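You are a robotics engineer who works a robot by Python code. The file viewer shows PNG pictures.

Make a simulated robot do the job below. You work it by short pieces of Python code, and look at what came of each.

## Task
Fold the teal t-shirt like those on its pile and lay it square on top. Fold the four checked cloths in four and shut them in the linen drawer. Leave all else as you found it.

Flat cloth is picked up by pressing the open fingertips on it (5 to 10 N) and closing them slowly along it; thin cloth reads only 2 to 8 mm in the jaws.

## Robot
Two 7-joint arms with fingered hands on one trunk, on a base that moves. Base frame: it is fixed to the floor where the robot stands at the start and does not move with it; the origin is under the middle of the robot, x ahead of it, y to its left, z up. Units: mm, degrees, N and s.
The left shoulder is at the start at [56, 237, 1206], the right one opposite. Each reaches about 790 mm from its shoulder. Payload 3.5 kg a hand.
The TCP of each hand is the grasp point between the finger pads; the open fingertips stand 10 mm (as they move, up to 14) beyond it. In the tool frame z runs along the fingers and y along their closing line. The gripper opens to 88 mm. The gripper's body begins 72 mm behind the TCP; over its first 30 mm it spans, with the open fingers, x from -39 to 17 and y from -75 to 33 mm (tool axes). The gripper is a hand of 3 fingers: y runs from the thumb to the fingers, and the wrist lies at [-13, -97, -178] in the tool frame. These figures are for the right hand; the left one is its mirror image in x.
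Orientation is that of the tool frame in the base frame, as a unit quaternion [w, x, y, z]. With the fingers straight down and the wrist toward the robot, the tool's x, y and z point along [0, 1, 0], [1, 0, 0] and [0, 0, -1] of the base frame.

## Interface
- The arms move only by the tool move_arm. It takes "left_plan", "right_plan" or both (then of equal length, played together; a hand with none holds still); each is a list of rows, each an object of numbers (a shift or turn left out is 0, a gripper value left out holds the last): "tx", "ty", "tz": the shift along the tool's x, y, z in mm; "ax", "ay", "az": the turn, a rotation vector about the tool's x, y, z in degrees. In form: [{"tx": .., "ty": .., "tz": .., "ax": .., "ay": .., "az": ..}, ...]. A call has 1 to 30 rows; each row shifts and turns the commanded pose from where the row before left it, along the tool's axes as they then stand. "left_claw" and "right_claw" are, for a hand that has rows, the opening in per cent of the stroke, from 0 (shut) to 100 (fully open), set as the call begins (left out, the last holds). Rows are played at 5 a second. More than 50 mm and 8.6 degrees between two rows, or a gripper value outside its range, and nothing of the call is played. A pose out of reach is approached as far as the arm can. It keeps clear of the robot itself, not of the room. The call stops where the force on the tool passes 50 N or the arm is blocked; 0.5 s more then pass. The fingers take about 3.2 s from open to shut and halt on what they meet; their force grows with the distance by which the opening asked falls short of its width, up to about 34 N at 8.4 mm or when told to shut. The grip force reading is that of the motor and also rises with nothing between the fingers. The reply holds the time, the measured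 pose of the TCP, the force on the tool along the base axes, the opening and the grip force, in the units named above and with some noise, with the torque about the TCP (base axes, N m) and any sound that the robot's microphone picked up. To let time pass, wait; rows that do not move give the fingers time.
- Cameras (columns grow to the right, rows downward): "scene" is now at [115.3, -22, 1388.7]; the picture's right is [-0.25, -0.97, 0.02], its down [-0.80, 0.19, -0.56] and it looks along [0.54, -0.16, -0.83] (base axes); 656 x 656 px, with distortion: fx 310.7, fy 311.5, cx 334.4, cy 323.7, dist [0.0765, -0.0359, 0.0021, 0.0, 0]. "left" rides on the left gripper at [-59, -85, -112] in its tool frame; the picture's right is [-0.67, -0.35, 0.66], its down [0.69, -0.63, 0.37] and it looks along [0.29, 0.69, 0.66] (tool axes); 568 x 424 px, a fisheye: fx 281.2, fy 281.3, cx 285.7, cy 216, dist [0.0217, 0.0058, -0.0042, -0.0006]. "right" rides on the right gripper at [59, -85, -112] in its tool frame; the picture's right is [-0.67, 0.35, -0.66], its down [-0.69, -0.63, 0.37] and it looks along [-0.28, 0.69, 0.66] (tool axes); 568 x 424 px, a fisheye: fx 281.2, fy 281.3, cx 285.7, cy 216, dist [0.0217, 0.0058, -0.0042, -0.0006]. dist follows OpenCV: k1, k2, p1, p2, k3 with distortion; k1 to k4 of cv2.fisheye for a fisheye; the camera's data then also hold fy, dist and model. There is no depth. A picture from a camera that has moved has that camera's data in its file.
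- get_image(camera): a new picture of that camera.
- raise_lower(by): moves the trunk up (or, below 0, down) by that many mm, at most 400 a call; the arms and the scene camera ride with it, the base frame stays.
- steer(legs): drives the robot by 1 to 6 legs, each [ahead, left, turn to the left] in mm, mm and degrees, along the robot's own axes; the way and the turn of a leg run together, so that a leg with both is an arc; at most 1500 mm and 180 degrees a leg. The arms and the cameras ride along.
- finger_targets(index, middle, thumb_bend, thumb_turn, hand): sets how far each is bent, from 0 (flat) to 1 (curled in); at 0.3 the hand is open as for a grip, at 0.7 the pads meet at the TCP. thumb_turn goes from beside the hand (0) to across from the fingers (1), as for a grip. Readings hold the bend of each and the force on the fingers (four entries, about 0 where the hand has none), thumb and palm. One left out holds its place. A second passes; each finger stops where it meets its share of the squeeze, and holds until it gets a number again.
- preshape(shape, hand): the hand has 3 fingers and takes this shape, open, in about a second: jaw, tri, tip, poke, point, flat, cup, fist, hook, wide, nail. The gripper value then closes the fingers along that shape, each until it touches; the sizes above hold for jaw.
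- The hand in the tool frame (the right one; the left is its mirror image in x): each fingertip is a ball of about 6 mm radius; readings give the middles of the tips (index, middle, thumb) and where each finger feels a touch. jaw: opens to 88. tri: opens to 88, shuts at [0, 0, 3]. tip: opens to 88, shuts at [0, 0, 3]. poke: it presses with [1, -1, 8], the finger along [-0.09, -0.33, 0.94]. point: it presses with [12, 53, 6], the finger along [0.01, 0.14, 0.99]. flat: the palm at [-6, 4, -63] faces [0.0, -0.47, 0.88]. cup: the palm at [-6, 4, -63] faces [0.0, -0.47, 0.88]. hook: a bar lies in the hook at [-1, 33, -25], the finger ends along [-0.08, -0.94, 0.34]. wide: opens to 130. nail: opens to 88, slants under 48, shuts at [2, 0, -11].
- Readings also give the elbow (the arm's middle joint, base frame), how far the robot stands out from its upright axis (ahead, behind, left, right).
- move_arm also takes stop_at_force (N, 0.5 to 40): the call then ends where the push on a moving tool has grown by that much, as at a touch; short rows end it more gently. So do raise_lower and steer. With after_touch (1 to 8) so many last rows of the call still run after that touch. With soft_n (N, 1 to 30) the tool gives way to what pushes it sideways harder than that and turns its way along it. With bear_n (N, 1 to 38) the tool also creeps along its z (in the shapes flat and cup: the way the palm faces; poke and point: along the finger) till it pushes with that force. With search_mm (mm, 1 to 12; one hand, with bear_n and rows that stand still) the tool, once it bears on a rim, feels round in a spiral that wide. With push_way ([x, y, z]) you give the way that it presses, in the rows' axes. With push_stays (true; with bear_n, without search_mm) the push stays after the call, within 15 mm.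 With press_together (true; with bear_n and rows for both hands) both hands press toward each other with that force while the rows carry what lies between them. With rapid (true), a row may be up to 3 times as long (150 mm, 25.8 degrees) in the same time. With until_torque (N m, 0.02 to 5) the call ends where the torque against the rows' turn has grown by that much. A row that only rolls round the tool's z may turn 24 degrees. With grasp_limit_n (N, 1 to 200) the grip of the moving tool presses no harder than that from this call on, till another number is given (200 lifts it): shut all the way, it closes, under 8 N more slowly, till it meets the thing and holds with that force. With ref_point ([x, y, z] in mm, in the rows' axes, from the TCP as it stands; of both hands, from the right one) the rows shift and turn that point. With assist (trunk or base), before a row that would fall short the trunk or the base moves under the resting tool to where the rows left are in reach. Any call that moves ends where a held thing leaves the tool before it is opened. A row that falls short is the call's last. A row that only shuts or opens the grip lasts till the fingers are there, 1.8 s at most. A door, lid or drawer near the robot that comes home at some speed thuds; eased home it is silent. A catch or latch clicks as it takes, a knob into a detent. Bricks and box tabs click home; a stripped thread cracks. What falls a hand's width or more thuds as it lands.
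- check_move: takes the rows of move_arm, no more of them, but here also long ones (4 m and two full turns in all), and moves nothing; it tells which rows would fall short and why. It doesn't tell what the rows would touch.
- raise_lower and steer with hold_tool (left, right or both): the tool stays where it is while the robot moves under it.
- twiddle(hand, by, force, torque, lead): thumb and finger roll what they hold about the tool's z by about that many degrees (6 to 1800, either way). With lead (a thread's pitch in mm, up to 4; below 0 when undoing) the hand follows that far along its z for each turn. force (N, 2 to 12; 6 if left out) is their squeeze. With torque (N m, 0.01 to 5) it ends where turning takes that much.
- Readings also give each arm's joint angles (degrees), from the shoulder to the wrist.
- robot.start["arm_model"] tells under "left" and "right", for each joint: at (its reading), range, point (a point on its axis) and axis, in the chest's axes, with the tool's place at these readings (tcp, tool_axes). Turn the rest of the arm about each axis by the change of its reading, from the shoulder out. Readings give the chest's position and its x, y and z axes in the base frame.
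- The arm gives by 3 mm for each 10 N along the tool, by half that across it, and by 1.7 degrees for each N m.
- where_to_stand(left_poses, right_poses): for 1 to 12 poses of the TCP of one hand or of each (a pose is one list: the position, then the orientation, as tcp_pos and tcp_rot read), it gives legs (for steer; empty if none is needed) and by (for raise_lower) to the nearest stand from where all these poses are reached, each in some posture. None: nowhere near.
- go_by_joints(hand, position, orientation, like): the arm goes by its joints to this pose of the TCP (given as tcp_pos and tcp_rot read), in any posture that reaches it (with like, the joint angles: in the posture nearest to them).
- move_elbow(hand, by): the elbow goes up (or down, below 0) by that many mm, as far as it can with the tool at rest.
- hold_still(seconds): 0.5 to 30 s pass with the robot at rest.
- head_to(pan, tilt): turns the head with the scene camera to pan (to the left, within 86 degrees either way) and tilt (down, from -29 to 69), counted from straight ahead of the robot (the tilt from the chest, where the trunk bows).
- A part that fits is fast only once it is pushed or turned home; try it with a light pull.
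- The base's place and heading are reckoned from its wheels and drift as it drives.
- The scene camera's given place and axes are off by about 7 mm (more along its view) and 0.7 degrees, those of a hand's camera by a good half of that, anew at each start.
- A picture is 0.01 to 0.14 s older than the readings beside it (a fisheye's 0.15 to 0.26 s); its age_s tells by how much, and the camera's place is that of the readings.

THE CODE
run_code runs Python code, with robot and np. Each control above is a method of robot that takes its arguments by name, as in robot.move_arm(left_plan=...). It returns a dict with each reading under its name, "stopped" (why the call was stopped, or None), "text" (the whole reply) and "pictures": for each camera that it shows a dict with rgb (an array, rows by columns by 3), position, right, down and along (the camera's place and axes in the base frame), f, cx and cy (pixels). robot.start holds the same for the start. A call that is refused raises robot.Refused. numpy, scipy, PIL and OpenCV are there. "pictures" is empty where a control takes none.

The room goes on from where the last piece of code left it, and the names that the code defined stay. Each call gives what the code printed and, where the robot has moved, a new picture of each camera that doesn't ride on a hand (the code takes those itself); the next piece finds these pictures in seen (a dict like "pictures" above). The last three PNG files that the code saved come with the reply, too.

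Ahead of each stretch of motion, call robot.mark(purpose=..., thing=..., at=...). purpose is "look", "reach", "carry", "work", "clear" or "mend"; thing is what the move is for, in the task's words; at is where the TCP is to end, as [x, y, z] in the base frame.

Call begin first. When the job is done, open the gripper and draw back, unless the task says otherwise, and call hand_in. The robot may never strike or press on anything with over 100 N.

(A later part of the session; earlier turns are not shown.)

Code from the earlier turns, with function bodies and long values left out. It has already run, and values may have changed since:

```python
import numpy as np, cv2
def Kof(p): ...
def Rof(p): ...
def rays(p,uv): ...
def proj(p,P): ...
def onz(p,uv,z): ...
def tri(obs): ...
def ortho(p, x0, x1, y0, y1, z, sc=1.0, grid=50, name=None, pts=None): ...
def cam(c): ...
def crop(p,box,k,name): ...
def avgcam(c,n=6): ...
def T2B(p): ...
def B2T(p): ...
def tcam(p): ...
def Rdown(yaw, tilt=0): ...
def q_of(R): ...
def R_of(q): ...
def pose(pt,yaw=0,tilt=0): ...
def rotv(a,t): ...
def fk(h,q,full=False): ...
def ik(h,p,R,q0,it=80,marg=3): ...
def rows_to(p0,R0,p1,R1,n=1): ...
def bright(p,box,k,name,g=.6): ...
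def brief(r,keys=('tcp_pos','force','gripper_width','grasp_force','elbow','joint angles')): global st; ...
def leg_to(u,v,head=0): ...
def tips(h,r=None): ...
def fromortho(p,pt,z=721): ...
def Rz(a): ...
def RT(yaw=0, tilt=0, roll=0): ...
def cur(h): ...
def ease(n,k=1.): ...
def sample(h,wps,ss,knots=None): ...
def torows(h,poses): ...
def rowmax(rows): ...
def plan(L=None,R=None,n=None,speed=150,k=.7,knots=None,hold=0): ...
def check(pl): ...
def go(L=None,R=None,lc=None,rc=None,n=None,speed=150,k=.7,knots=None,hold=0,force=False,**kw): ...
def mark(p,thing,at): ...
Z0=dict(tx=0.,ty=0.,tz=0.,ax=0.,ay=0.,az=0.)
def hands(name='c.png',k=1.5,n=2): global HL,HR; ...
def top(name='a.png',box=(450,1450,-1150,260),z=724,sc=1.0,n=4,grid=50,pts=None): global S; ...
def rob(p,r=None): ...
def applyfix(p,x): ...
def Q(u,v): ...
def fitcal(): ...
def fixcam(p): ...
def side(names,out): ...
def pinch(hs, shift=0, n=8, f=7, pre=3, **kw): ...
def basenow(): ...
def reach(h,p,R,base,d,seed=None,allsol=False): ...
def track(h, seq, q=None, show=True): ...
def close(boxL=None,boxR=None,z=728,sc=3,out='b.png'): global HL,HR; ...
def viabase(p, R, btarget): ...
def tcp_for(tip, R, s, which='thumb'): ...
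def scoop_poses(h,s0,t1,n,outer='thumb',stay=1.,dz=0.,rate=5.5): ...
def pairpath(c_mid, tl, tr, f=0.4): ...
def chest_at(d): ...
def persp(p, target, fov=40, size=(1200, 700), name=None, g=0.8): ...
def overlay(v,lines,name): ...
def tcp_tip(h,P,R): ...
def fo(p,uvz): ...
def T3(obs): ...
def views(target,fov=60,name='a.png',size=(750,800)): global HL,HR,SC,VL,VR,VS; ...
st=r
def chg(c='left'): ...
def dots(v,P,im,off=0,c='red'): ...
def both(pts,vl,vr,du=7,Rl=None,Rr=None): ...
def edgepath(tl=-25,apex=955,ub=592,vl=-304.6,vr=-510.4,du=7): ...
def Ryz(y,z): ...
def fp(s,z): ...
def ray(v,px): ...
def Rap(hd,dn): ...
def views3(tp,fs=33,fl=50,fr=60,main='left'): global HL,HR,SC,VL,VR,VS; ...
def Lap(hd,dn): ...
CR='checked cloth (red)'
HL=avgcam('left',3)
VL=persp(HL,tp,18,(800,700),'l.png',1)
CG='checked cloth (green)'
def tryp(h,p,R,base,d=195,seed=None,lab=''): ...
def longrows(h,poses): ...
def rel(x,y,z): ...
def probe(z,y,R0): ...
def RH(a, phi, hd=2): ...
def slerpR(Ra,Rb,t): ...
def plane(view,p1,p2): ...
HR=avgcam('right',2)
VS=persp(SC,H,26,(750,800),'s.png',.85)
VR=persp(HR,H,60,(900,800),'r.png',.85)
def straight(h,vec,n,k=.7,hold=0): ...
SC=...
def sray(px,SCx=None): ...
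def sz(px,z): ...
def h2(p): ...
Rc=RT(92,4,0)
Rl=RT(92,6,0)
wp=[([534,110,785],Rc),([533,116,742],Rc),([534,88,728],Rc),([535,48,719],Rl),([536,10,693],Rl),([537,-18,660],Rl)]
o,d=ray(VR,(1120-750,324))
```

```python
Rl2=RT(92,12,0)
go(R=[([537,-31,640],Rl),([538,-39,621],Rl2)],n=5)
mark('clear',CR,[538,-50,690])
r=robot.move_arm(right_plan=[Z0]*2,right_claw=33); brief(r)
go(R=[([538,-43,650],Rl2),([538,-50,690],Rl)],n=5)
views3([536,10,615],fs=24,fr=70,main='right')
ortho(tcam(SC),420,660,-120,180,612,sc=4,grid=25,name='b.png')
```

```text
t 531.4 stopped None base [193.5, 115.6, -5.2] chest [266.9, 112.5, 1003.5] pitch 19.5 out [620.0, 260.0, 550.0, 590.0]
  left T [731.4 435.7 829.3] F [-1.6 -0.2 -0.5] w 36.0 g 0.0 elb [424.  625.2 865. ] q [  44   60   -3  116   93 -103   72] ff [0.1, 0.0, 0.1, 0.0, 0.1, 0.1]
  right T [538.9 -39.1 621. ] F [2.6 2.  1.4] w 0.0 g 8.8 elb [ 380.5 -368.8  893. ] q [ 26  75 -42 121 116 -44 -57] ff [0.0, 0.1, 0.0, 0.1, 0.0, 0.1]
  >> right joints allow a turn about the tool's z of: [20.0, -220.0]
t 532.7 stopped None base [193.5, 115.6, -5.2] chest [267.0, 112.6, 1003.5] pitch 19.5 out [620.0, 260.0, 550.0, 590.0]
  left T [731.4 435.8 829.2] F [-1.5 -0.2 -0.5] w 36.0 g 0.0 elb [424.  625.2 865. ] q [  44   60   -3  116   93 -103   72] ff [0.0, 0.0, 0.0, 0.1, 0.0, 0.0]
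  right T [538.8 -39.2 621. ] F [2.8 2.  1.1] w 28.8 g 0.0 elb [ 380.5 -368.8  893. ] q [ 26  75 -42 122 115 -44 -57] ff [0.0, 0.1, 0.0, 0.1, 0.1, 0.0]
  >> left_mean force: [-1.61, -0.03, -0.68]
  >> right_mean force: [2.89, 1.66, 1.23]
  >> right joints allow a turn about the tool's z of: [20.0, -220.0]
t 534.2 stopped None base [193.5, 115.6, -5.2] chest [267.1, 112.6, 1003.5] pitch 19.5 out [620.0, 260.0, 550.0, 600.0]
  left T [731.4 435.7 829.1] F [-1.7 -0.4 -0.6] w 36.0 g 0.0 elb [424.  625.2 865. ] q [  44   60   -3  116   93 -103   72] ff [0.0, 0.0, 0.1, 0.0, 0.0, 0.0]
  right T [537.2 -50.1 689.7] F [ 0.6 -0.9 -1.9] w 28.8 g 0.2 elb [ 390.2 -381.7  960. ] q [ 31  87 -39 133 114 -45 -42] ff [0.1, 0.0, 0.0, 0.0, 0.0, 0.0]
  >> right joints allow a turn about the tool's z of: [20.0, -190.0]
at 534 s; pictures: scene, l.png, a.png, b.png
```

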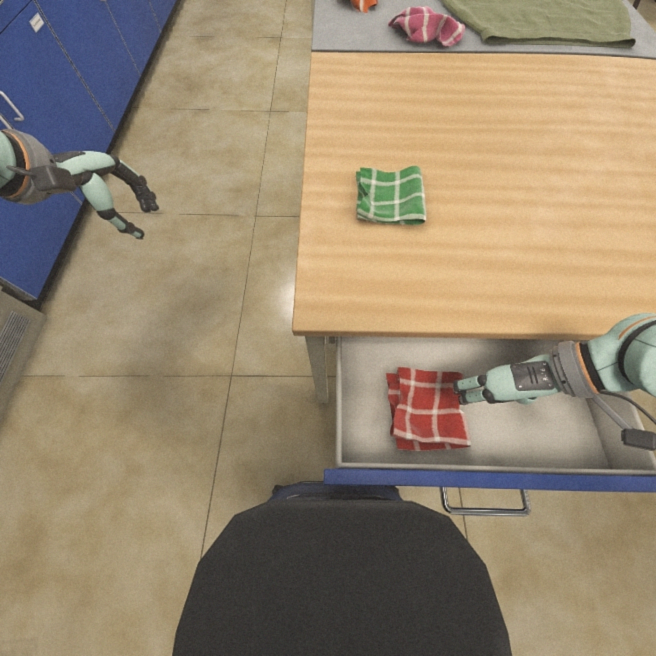

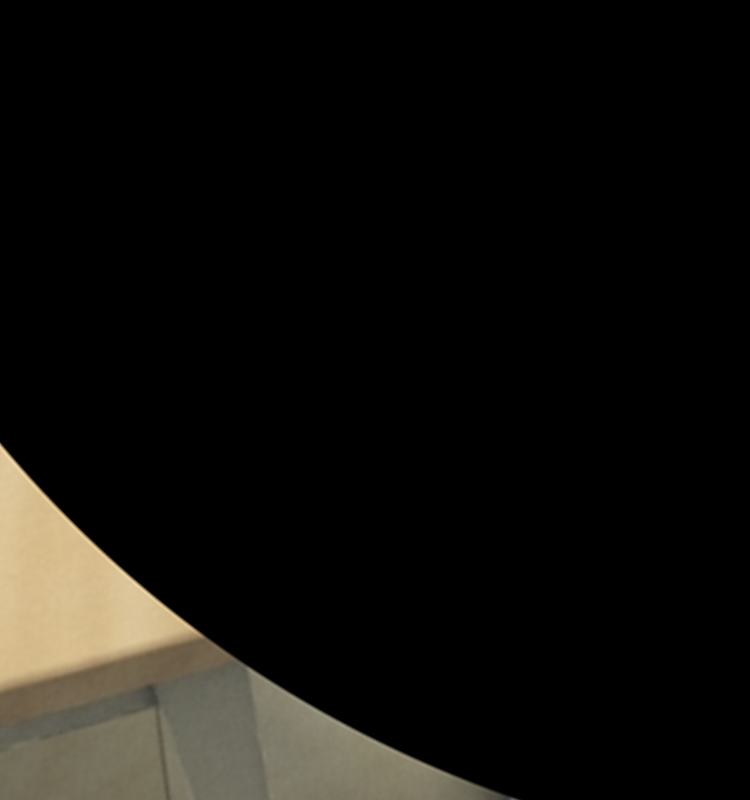

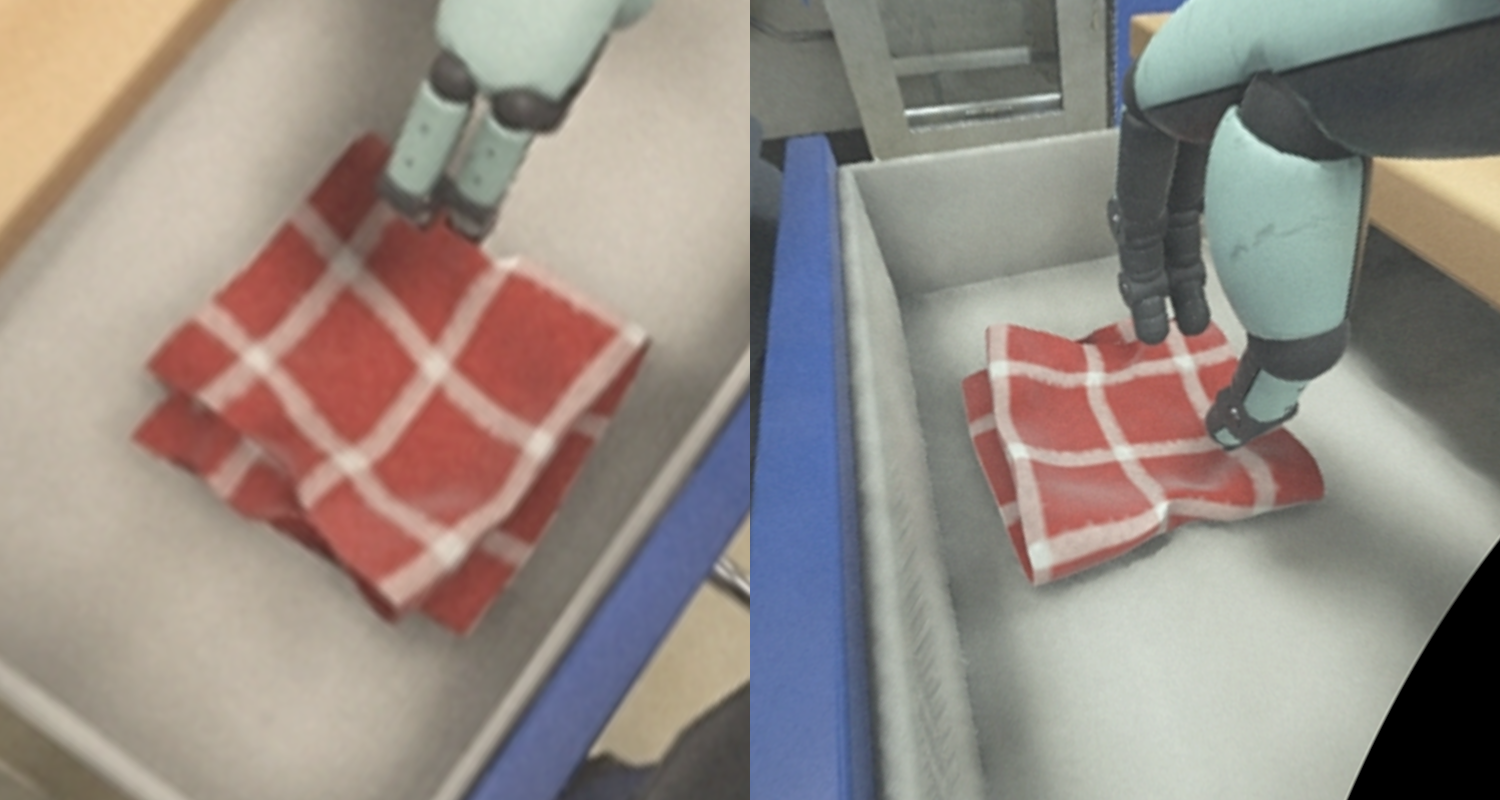

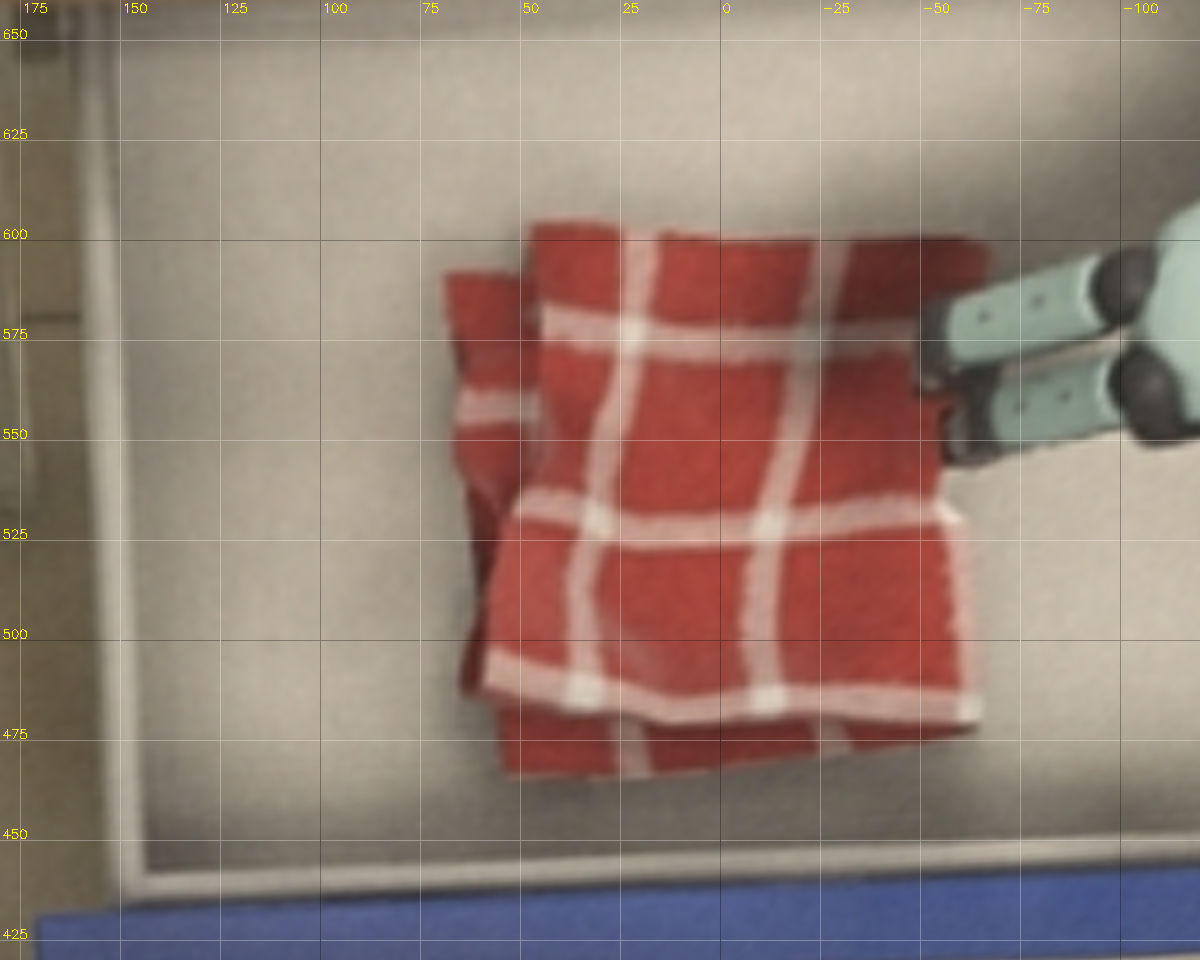

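```python
Rg=RT(86,1.5,-4)
wp=[([560,-50,750],Rl),([680,-25,785],RT(90,3,-1)),([900,14,776],Rg)]
print(robot.check_move(right_plan=longrows('right',wp+[([903,15,729],Rg),([900,50,830],Rg),([860,55,872],Rg)]))['text'].split('\n')[0])
q=track('right',[None]+[(np.array(p,float),Rr,basenow(),195) for p,Rr in wp+[([903,15,729],Rg)]])
mark('reach',CG,[902,15,732])
go(R=wp,speed=150,rc=35)
views3([902,20,730],fs=20,fr=70,main='right')
close(None,(810,1010,-50,170),z=735,sc=4)
```

```text
every row is in reach
right [560. -50. 750.] err 0.2 q [ 39  90 -35 132 126 -53 -38] elb [ 401.6 -381.7  985.3]
right [680. -25. 785.] err 0.0 q [ 64  74 -43 111 128 -72 -26] elb [ 487.6 -335.2  951.4]
right [900.  14. 776.] err 0.1 q [ 92  36 -48  34 129 -90 -48] elb [ 611.3 -142.6  955.2]
right [903.  15. 729.] err 0.3 q [ 91  30 -48  22 128 -88 -58] elb [ 612.6 -113.6  942.2]
t 537.5 stopped None base [193.5, 115.6, -5.2] chest [268.2, 112.9, 1003.5] pitch 19.6 out [770.0, 260.0, 550.0, 380.0]
  left T [731.3 436.2 829.3] F [-0.6 -0.8 -0.1] w 36.0 g 0.0 elb [423.  625.1 864.9] q [  44   60   -3  116   93 -103   72] ff [0.0, 0.0, 0.0, 0.0, 0.0, 0.0]
  right T [901.5  15.2 774.5] F [-0.5  0.   0.3] w 30.2 g 0.0 elb [ 610.9 -147.6  951. ] q [ 91  37 -46  37 128 -91 -46] ff [0.0, 0.0, 0.0, 0.1, 0.0, 0.0]
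  >> right joints allow a turn about the tool's z of: [170.0, 0.0]
at 538 s; pictures: scene, l.png, a.png, b.png
```

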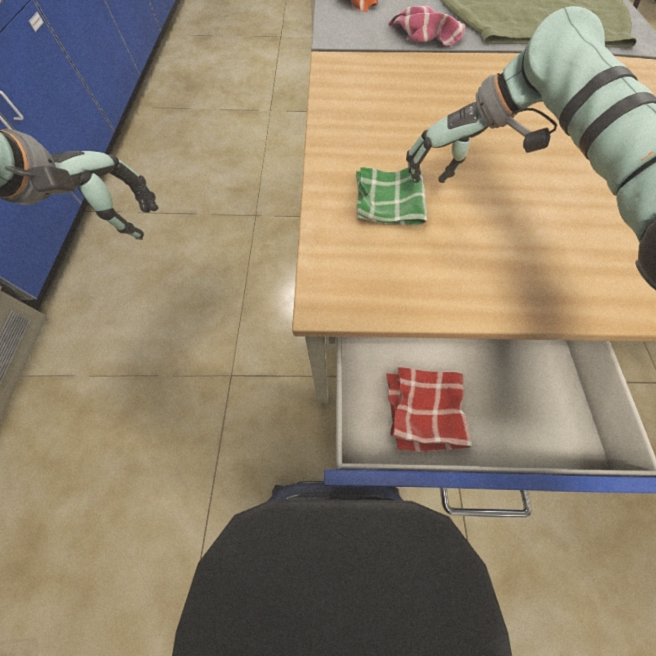

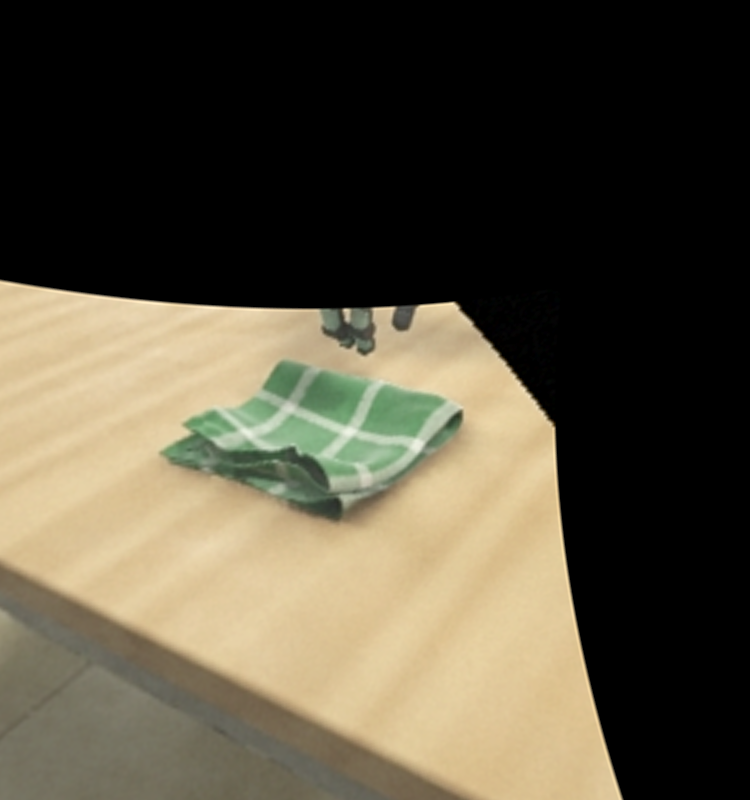

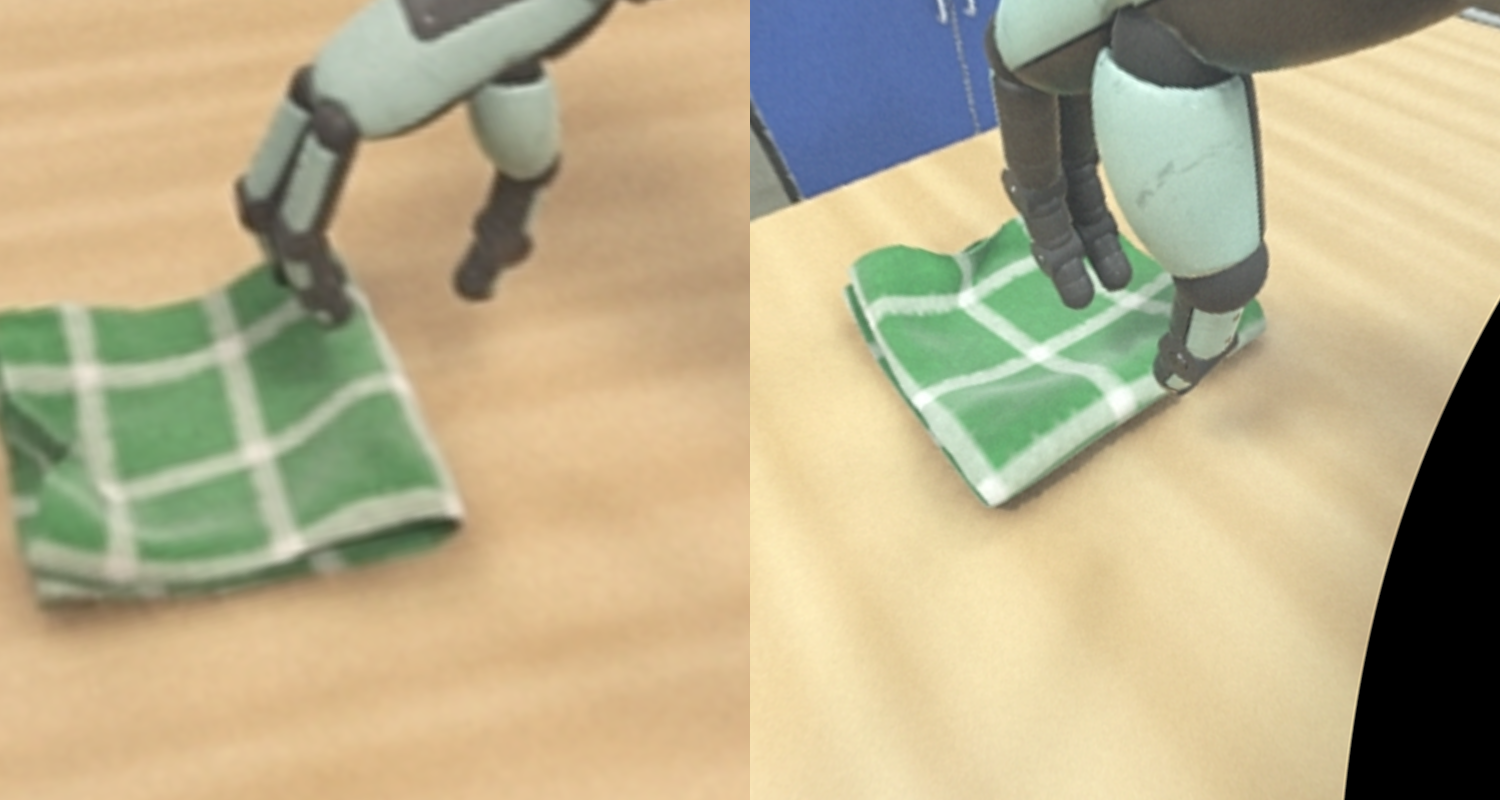

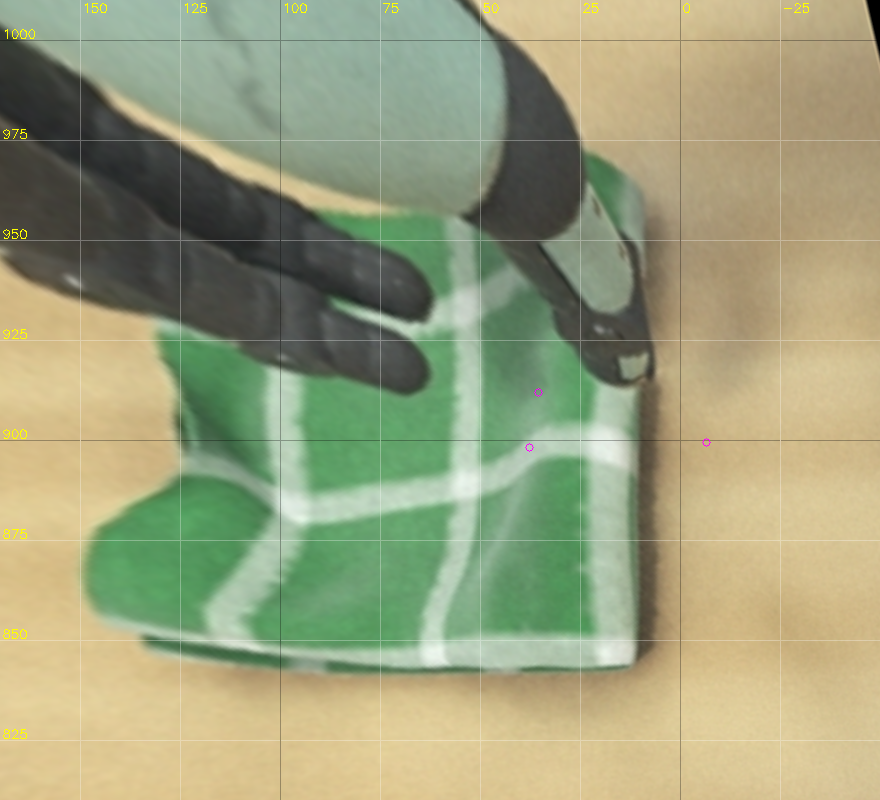

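```python
go(R=[([903,19,752],Rg),([903,20,734],Rg)],n=5)
mark('work',CG,[903,21,731])
pinch(['right'],shift=1,n=7,f=7,pre=3,grasp_limit_n=9)
print(st['right_fingertips'])
p,R=cur('right')
mark('carry',CG,[537,-30,640])
go(R=[([p[0]-2,p[1]+10,p[2]+55],Rg)],n=5)
def v2(tp,fs=24,fr=70,h='right'):
    global SC,HR,HL,VS,VR,VL
    SC=fixcam(avgcam('scene',3)); VS=persp(SC,tp,fs,(750,800),'s.png',.85)
    if h=='right': HR=avgcam('right',2); VR=persp(HR,tp,fr,(750,800),'r.png',.85)
    else: HL=avgcam('left',2); VL=persp(HL,tp,fr,(750,800),'r.png',.85)
    side(['s.png','r.png'],'a.png')
v2([902,40,755],20,70)
```

```text
t 539.5 stopped None base [193.5, 115.6, -5.2] chest [268.4, 113.1, 1003.4] pitch 19.6 out [760.0, 260.0, 550.0, 370.0]
  left T [731.5 436.4 829. ] F [-0.5 -0.9 -0.1] w 36.0 g 0.0 elb [423.  625.1 864.9] q [  44   60   -3  116   93 -103   72] ff [0.0, 0.0, 0.0, 0.0, 0.0, 0.0]
  right T [902.2  20.2 734.1] F [ 1.4 -0.6  1.4] w 30.2 g 0.1 elb [ 608.7 -137.8  932. ] q [ 88  34 -45  34 125 -87 -52] ff [0.0, 0.0, 0.1, 0.0, 0.1, 0.0]
  >> right joints allow a turn about the tool's z of: [170.0, 0.0]
t 540.4 stopped None base [193.5, 115.6, -5.2] chest [267.9, 113.3, 1003.6] pitch 19.5 out [760.0, 260.0, 550.0, 360.0]
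  left T [731.2 436.5 829.1] F [-0.4 -1.  -0.1] w 36.0 g 0.0 elb [423.  625.1 864.9] q [  44   60   -3  116   93 -103   72] ff [0.0, 0.0, 0.0, 0.0, 0.0, 0.1]
  right T [902.3  20.7 731.4] F [ 0.7 -0.6  5. ] w 30.5 g 0.0 elb [ 609.4 -135.7  932. ] q [ 88  34 -45  33 125 -87 -52] ff [0.1, 0.0, 0.0, 0.0, 0.1, 0.0]
  >> left_mean force: [-0.59, -0.81, -0.13]
  >> right_mean force: [1.25, -0.5, 2.4]
  >> right joints allow a turn about the tool's z of: [170.0, 0.0]
t 543.8 stopped None base [193.5, 115.6, -5.2] chest [267.2, 113.5, 1003.6] pitch 19.5 out [760.0, 260.0, 550.0, 360.0]
  left T [731.  436.6 829.3] F [-0.4 -0.9 -0.3] w 36.0 g 0.0 elb [424.  625.2 865. ] q [  44   60   -3  116   93 -103   72] ff [0.0, 0.0, 0.0, 0.0, 0.0, 0.0]
  right T [902.1  21.2 731.9] F [-0.2 -0.6  7.3] w 0.0 g 8.9 elb [ 609.3 -134.7  932. ] q [ 88  33 -45  33 125 -87 -53] ff [0.1, 0.1, 0.1, 0.0, 0.0, 0.0]
  >> right joints allow a turn about the tool's z of: [170.0, 0.0]
[[4.6, 3.2, 2.8], [-10.4, 3.0, 3.1], [-2.4, -11.1, 3.6]]
t 545.5 stopped None base [193.5, 115.6, -5.2] chest [268.5, 113.2, 1003.4] pitch 19.6 out [760.0, 260.0, 550.0, 380.0]
  left T [731.6 436.5 829. ] F [-0.  -1.4 -0.1] w 36.0 g 0.1 elb [423.  625.1 865. ] q [  44   60   -3  116   93 -103   72] ff [0.1, 0.1, 0.0, 0.1, 0.0, 0.0]
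  right T [899.9  31.8 784.9] F [ 2.1 -0.3 -0.3] w 0.0 g 9.0 elb [ 610.8 -146.6  952. ] q [ 91  37 -45  41 126 -90 -42] ff [0.0, 0.0, 0.0, 0.0, 0.0, 0.1]
  >> right joints allow a turn about the tool's z of: [170.0, -10.0]
at 546 s; pictures: scene, a.png
```

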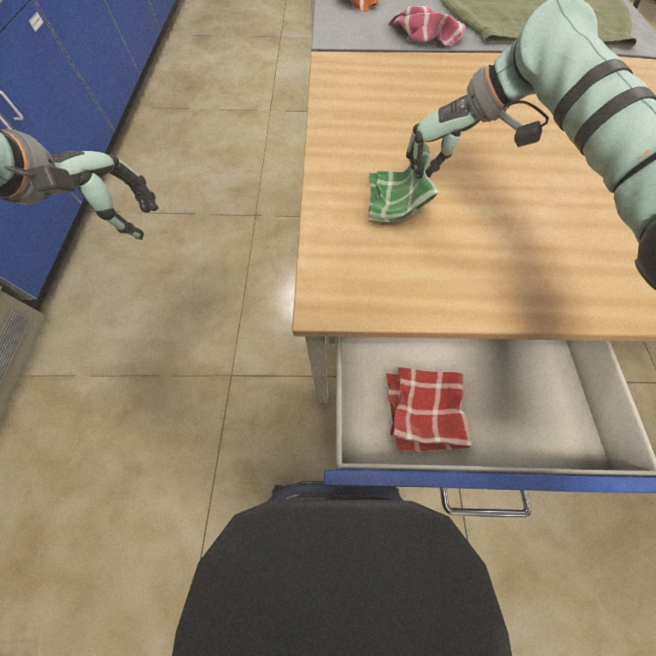

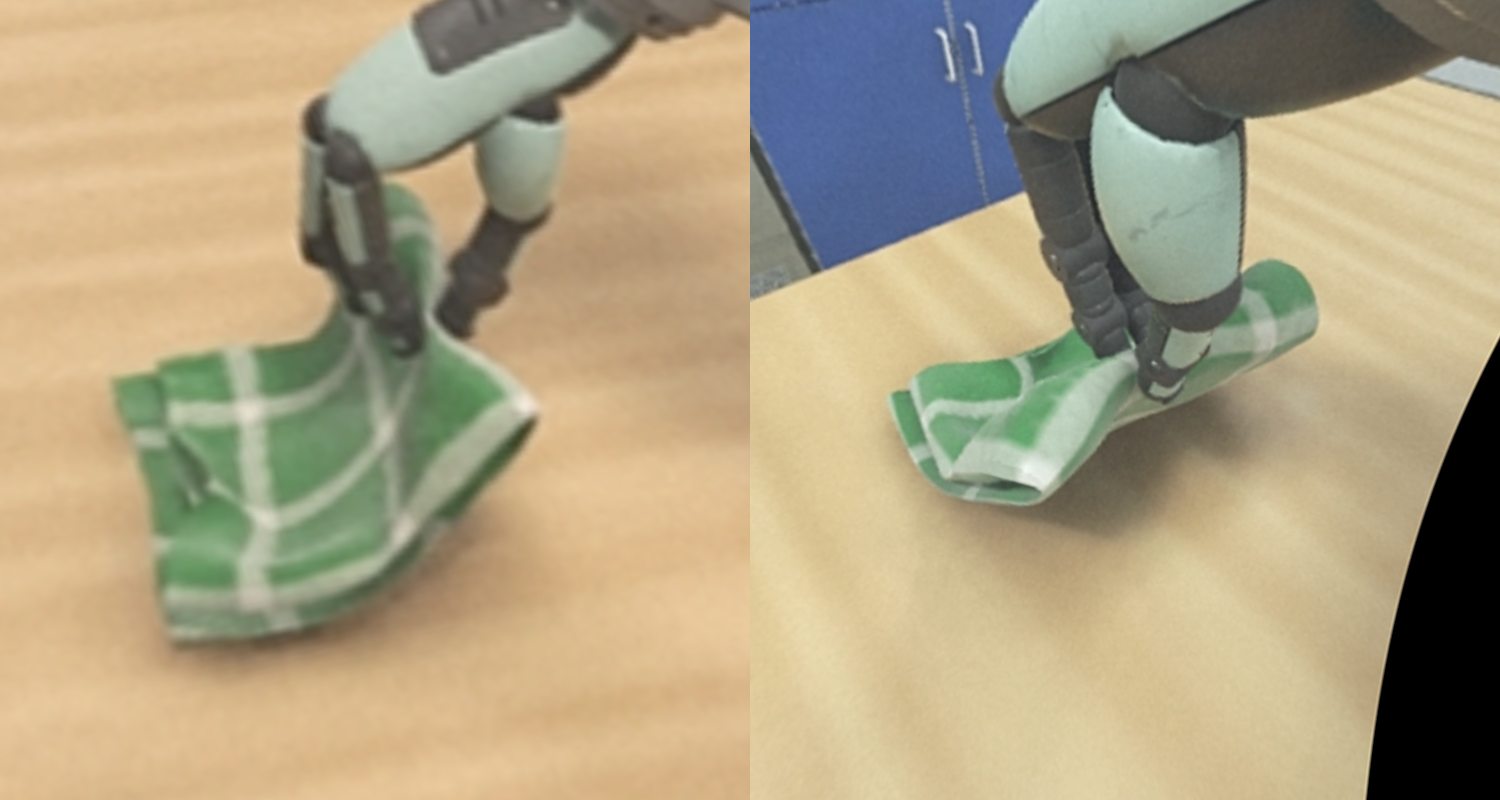

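```python
Rc=RT(89,3,-1)
wp=[([890,55,835],Rg),([850,62,870],Rc),([630,60,870],Rc),([542,56,820],Rc),([537,56,785],Rc)]
go(R=wp,speed=120,hold=1)
v2([536,60,715],36,80)
```

```text
t 550.6 stopped None base [193.5, 115.6, -5.2] chest [267.1, 113.0, 1003.9] pitch 19.5 out [620.0, 260.0, 550.0, 520.0]
  left T [731.4 436.1 829.1] F [-0.3 -0.1 -1.4] w 36.0 g 0.1 elb [424.  625.2 865. ] q [  44   60   -3  116   92 -103   72] ff [0.1, 0.1, 0.1, 0.0, 0.1, 0.0]
  right T [537.7  55.5 783.9] F [ 0.1 -1.2  1.7] w 0.0 g 9.1 elb [ 464.5 -298.9  836. ] q [ 44  55 -24 144 106 -93  18] ff [0.0, 0.0, 0.1, 0.1, 0.1, 0.0]
  >> right joints allow a turn about the tool's z of: [0.0, -220.0]
at 551 s; pictures: scene, a.png
```

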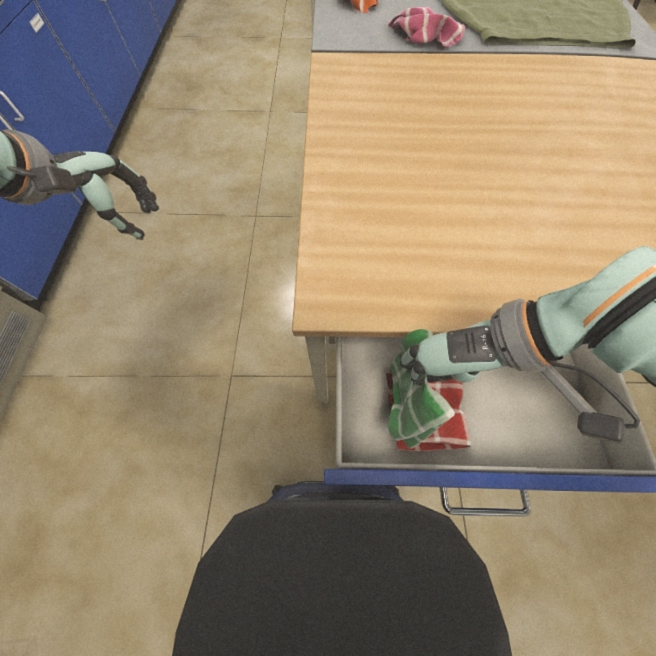

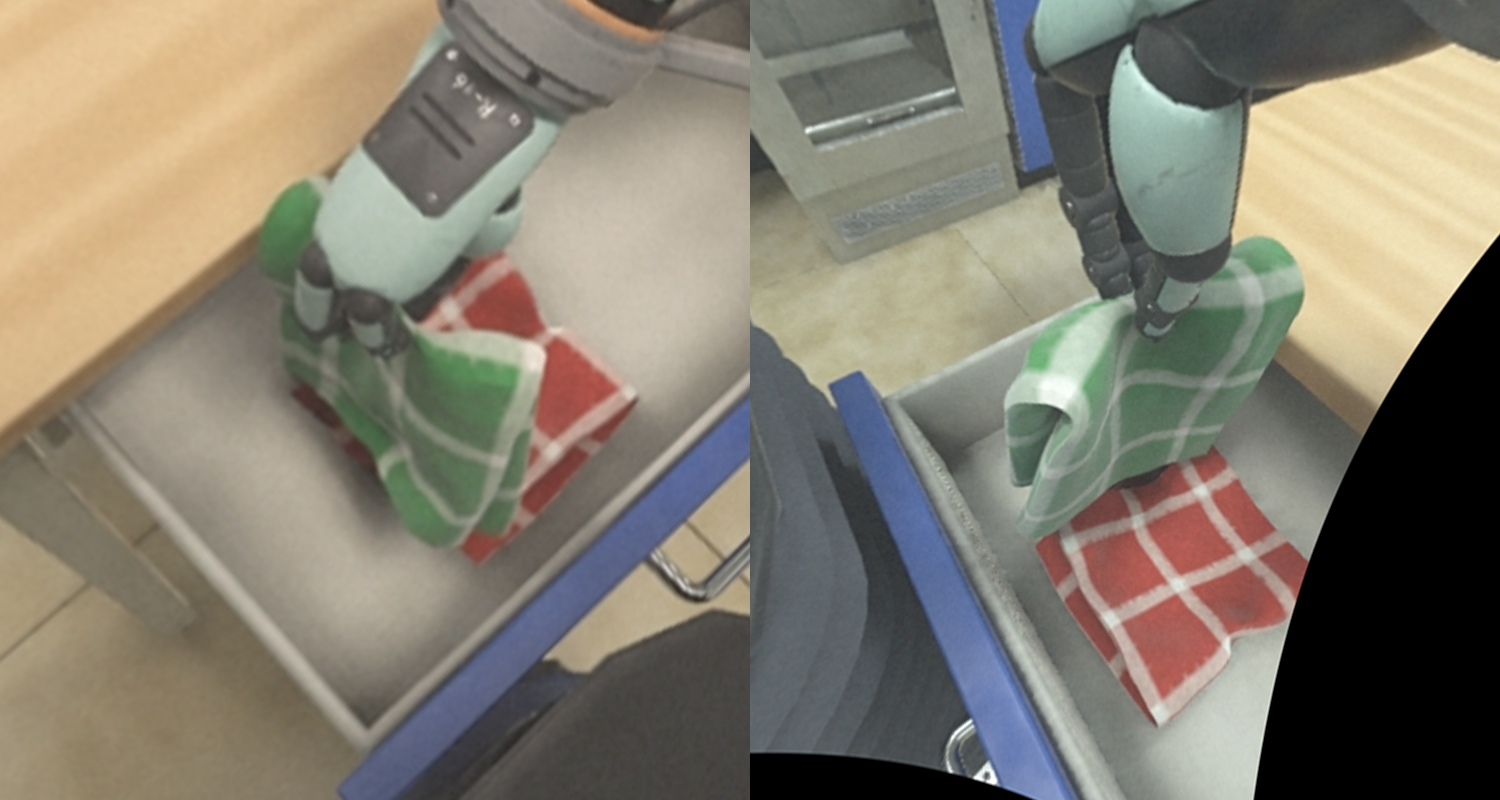

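```python
print('bottom-half near corner'); T3([(VS,(495,535)),(VR,(1035-750,540))])
print('top-half near corner'); T3([(VS,(448,546)),(VR,(1020-750,487))])
print('closed corner'); T3([(VS,(535,352)),(VR,(1050-750,385))])
print('spine far'); T3([(VS,(300,190)),(VR,(1270-750,242))])
for px in [(1215,447),(1120,482)]:
    o,d=ray(VR,(px[0]-750,px[1])); print(px,[np.round(o+d*(z-o[2])/d[2]) for z in (650,660,670)])
print('red top pts'); T3([(VS,(630,392)),(VR,(1160-750,700))]); T3([(VS,(555,333)),(VR,(1232-750,642))])
```

```text
bottom-half near corner
[469.4  46.4 651.3] [1.1 1.1]
top-half near corner
[476.4  69.  670. ] [0.3 0.3]
closed corner
[492.7  26.4 802.2] [0. 0.]
spine far
[592.9  47.1 789. ] [3.7 3.7]
(1215, 447) [array([586.,  38., 650.]), array([581.,  35., 660.]), array([576.,  32., 670.])]
(1120, 482) [array([526.,  50., 650.]), array([524.,  46., 660.]), array([522.,  43., 670.])]
red top pts
[481.7 -47.4 650.2] [3.2 3.2]
[528.2 -47.6 634.1] [2. 2.]
at 551 s; pictures: none, as the robot has not moved
```

```python
Rl=RT(89,6,-1); Rl2=RT(89,12,-1)
mark('carry',CG,[539,-48,641])
wp=[([536,76,762],Rc),([536,70,742],Rc),([537,32,733],Rc),([537,-6,712],Rl),([538,-33,682],Rl),([539,-45,657],Rl2),([539,-48,641],Rl2)]
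go(R=wp,speed=75)
v2([536,5,625],24,75)
```

```text
t 554.6 stopped None base [193.5, 115.6, -5.2] chest [266.6, 112.7, 1003.8] pitch 19.5 out [620.0, 260.0, 550.0, 540.0]
  left T [731.4 435.8 829.2] F [-0.4  0.1 -0.3] w 36.0 g 0.1 elb [424.1 624.2 865. ] q [  44   60   -3  115   92 -103   72] ff [0.1, 0.1, 0.0, 0.0, 0.0, 0.0]
  right T [537.8 -48.4 640.6] F [1.7 0.  1.4] w 0.0 g 9.2 elb [ 289.6 -318.6  788. ] q [  6  49  -6 124 109 -81 -39] ff [0.0, 0.0, 0.1, 0.1, 0.1, 0.0]
  >> right joints allow a turn about the tool's z of: [80.0, -210.0]
at 555 s; pictures: scene, a.png
```

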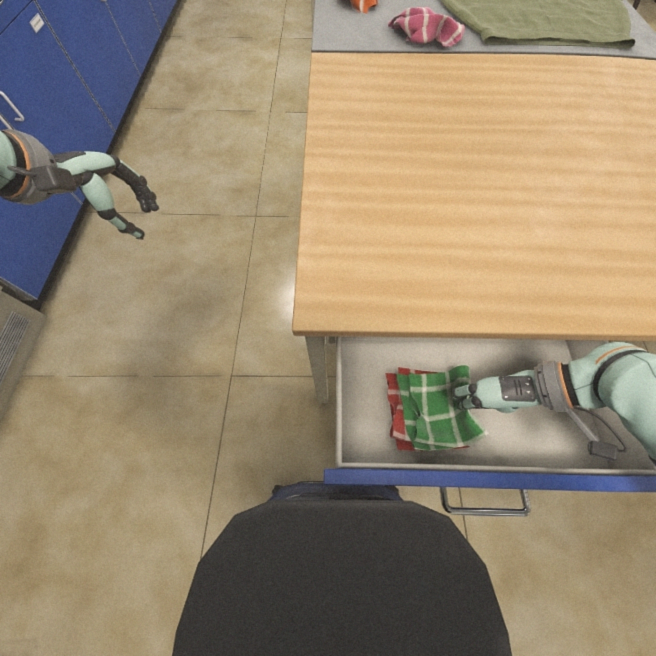

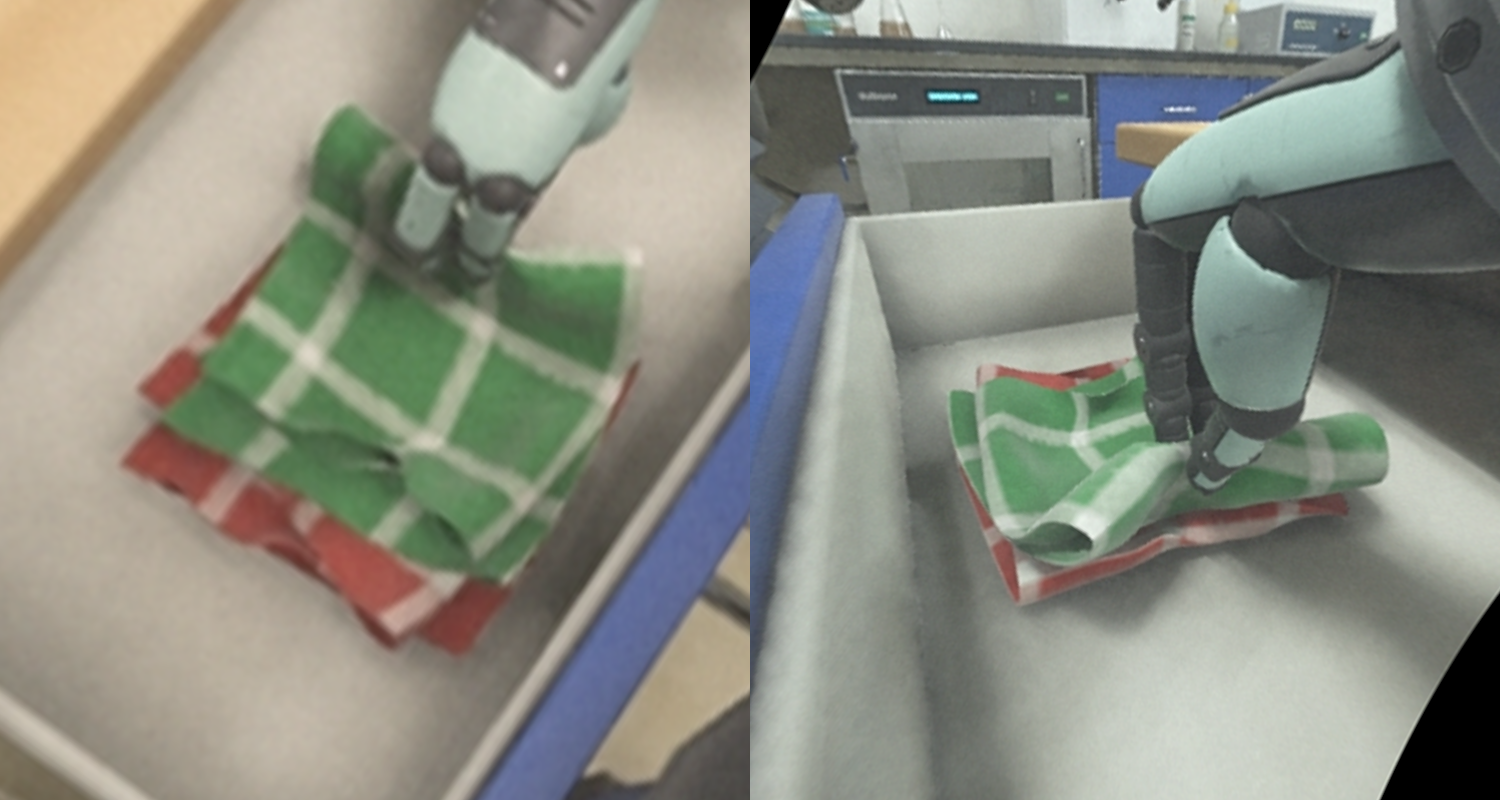

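```python
mark('clear',CG,[540,-62,715])
r=robot.move_arm(right_plan=[Z0]*2,right_claw=35); brief(r)
go(R=[([539,-53,672],Rl2),([542,-62,715],Rl)],n=5)
v2([536,0,625],24,70)
ortho(tcam(SC),420,660,-120,180,625,sc=4,grid=25,name='b.png')
```

```text
t 556.0 stopped None base [193.5, 115.6, -5.2] chest [266.6, 112.7, 1003.8] pitch 19.5 out [620.0, 260.0, 550.0, 540.0]
  left T [731.4 435.9 829.2] F [-0.4  0.  -0.5] w 36.0 g 0.0 elb [424.1 624.2 865. ] q [  44   60   -3  115   92 -103   72] ff [0.1, 0.0, 0.1, 0.0, 0.0, 0.1]
  right T [538.5 -48.2 640.3] F [1.6 0.2 1.4] w 30.0 g 0.0 elb [ 290.5 -317.5  788. ] q [  6  49  -6 124 109 -81 -39] ff [0.0, 0.0, 0.1, 0.1, 0.1, 0.0]
  >> left_mean force: [-0.3, 0.13, -0.42]
  >> right_mean force: [1.6, -0.06, 1.38]
  >> right joints allow a turn about the tool's z of: [80.0, -210.0]
t 557.4 stopped None base [193.5, 115.6, -5.2] chest [266.9, 112.7, 1003.4] pitch 19.5 out [620.0, 260.0, 550.0, 580.0]
  left T [731.3 435.8 829.2] F [-1.3 -1.2 -0.9] w 36.0 g 0.1 elb [424.  625.2 865. ] q [  44   60   -3  116   93 -103   72] ff [0.0, 0.0, 0.0, 0.0, 0.0, 0.1]
  right T [541.1 -61.9 715.7] F [ 1.7 -0.1 -0.5] w 30.0 g 0.1 elb [ 324.4 -355.6  841. ] q [ 10  62  -1 134 115 -83 -23] ff [0.0, 0.0, 0.0, 0.0, 0.0, 0.1]
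  >> right joints allow a turn about the tool's z of: [30.0, -190.0]
at 557 s; pictures: scene, a.png, b.png
```

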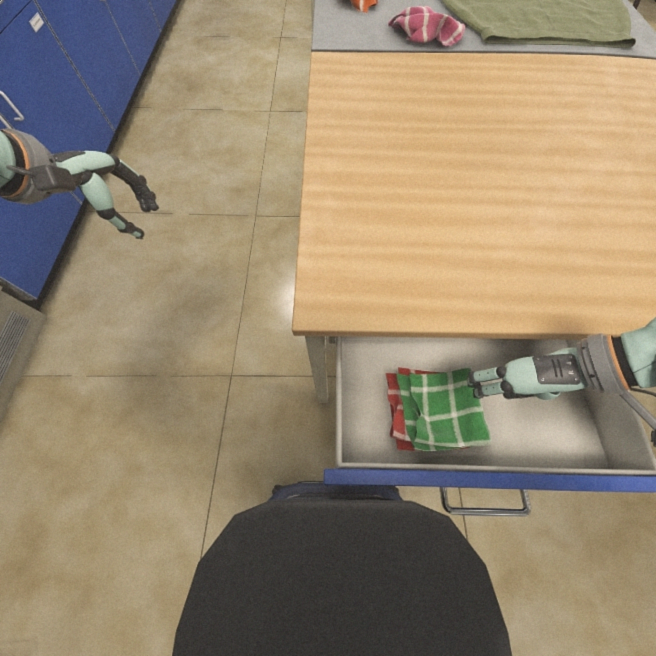

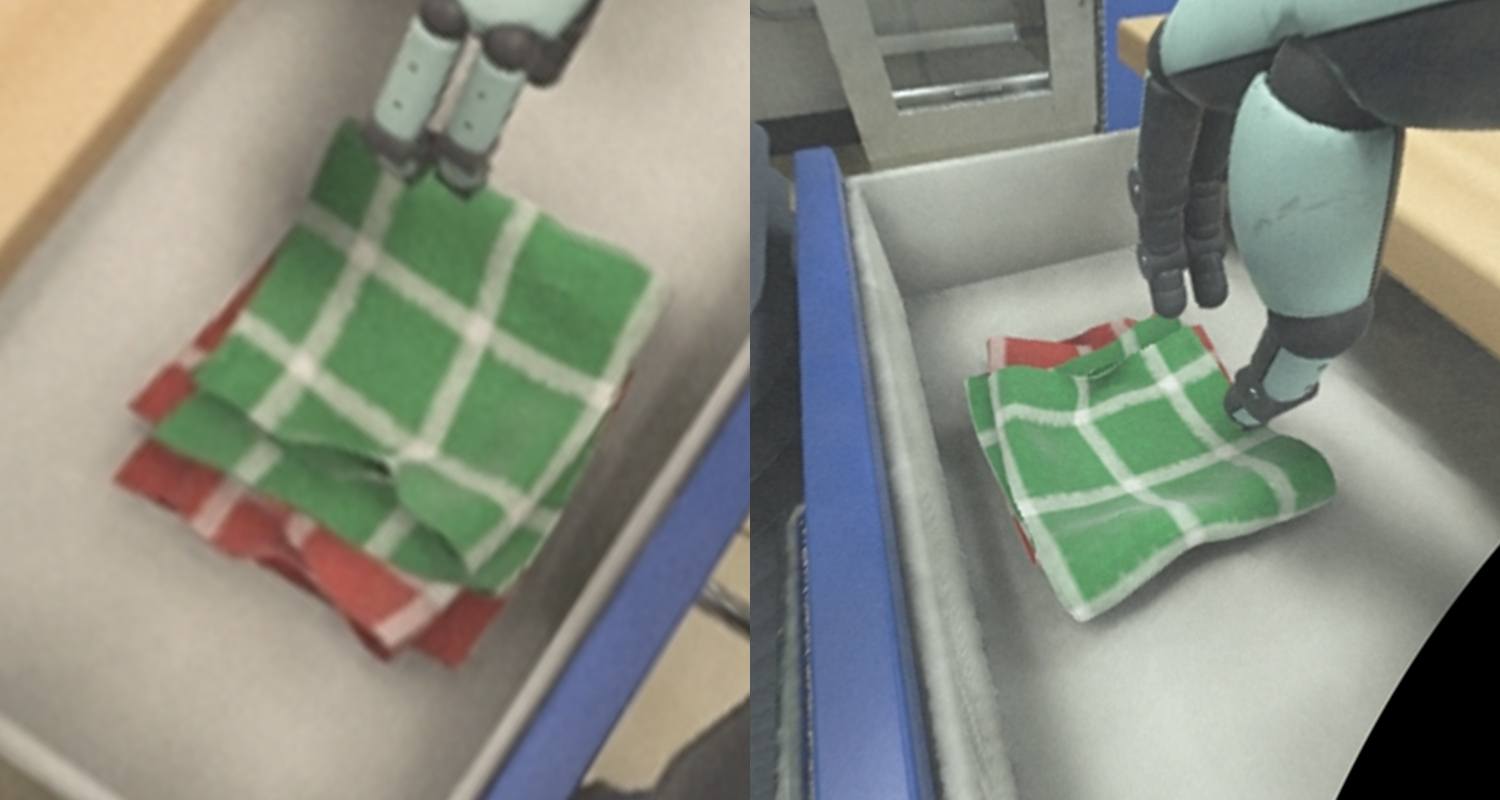

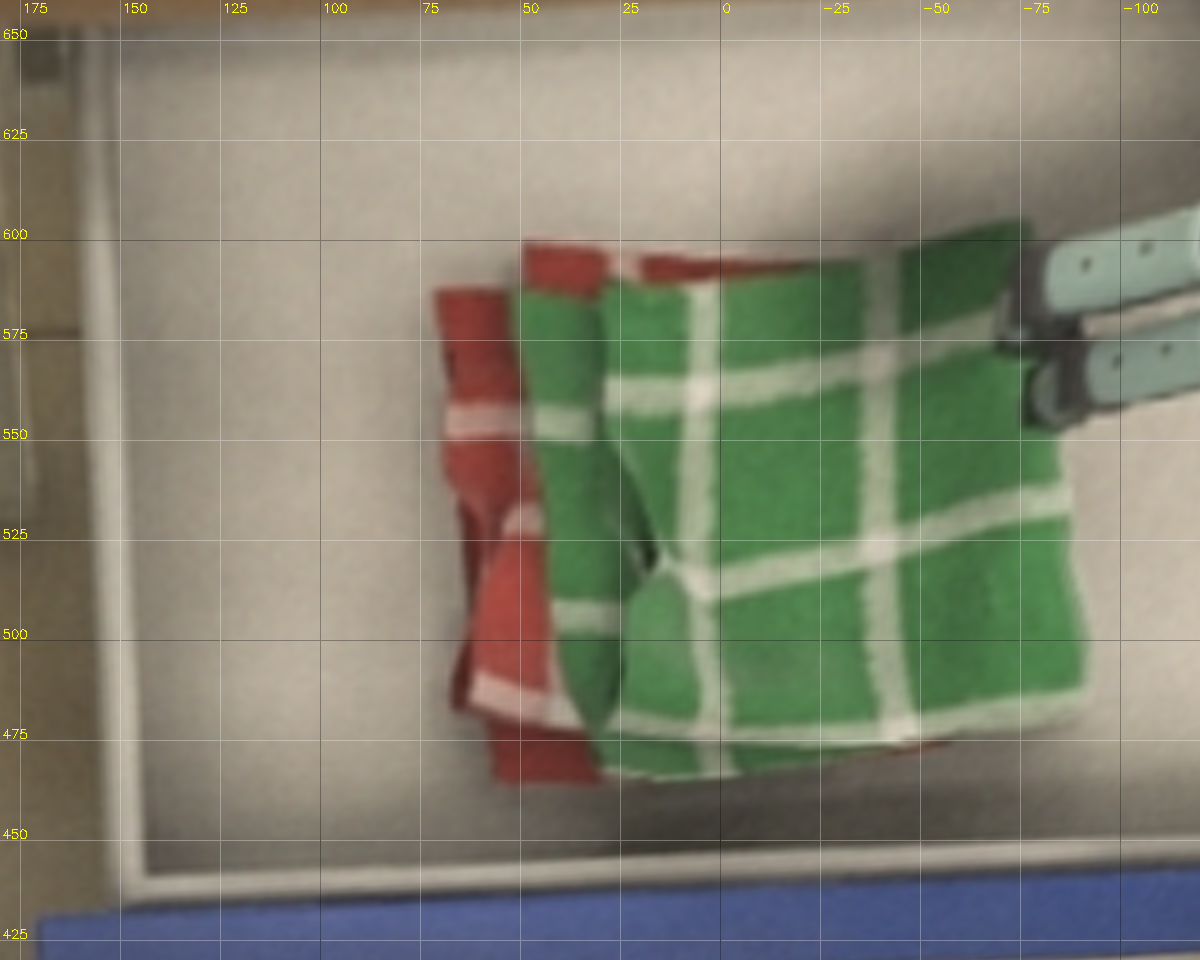

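```python
def ck(h,ps,bt,pre=()):
    pp=list(pre)+[viabase(p,R,bt) for p,R in ps]
    print(h,bt,robot.check_move(**{h+'_plan':longrows(h,pp)})['text'].split('\n')[0])
Rr=RT(90,4,-1); Rq=RT(-88,4,1)
for bt in [(195,-260,2),(195,-300,2),(195,-340,2)]:
    ck('right',[([600,-600,790],Rr),([778,-745,780],RT(88,8,-2)),([778,-745,730],RT(88,8,-2)),([750,-690,870],Rr),([660,-400,870],Rr),([560,-160,850],Rr),([543,-105,760],Rr),([545,-190,710],Rr),([546,-228,635],RT(90,0,0))],bt)
    ck('left',[([787,-430,790],RT(-78,8,2)),([787,-430,730],RT(-78,8,2)),([770,-470,870],Rq),([640,-330,870],Rq),([548,-245,830],Rq),([546,-245,740],Rq),([542,-115,620],RT(-88,10,0))],bt)
```

```text
right (195, -260, 2) right hand would fall short: row 3 (row 3: the arm is stretched; short by 17.0 mm and 0.0 degrees; another posture of the arm reaches the last pose; with assist the robot looks for a place from which the rows are in reach)
left (195, -260, 2) every row is in reach
right (195, -300, 2) every row is in reach
left (195, -300, 2) every row is in reach
right (195, -340, 2) every row is in reach
left (195, -340, 2) every row is in reach
at 557 s; pictures: scene
```

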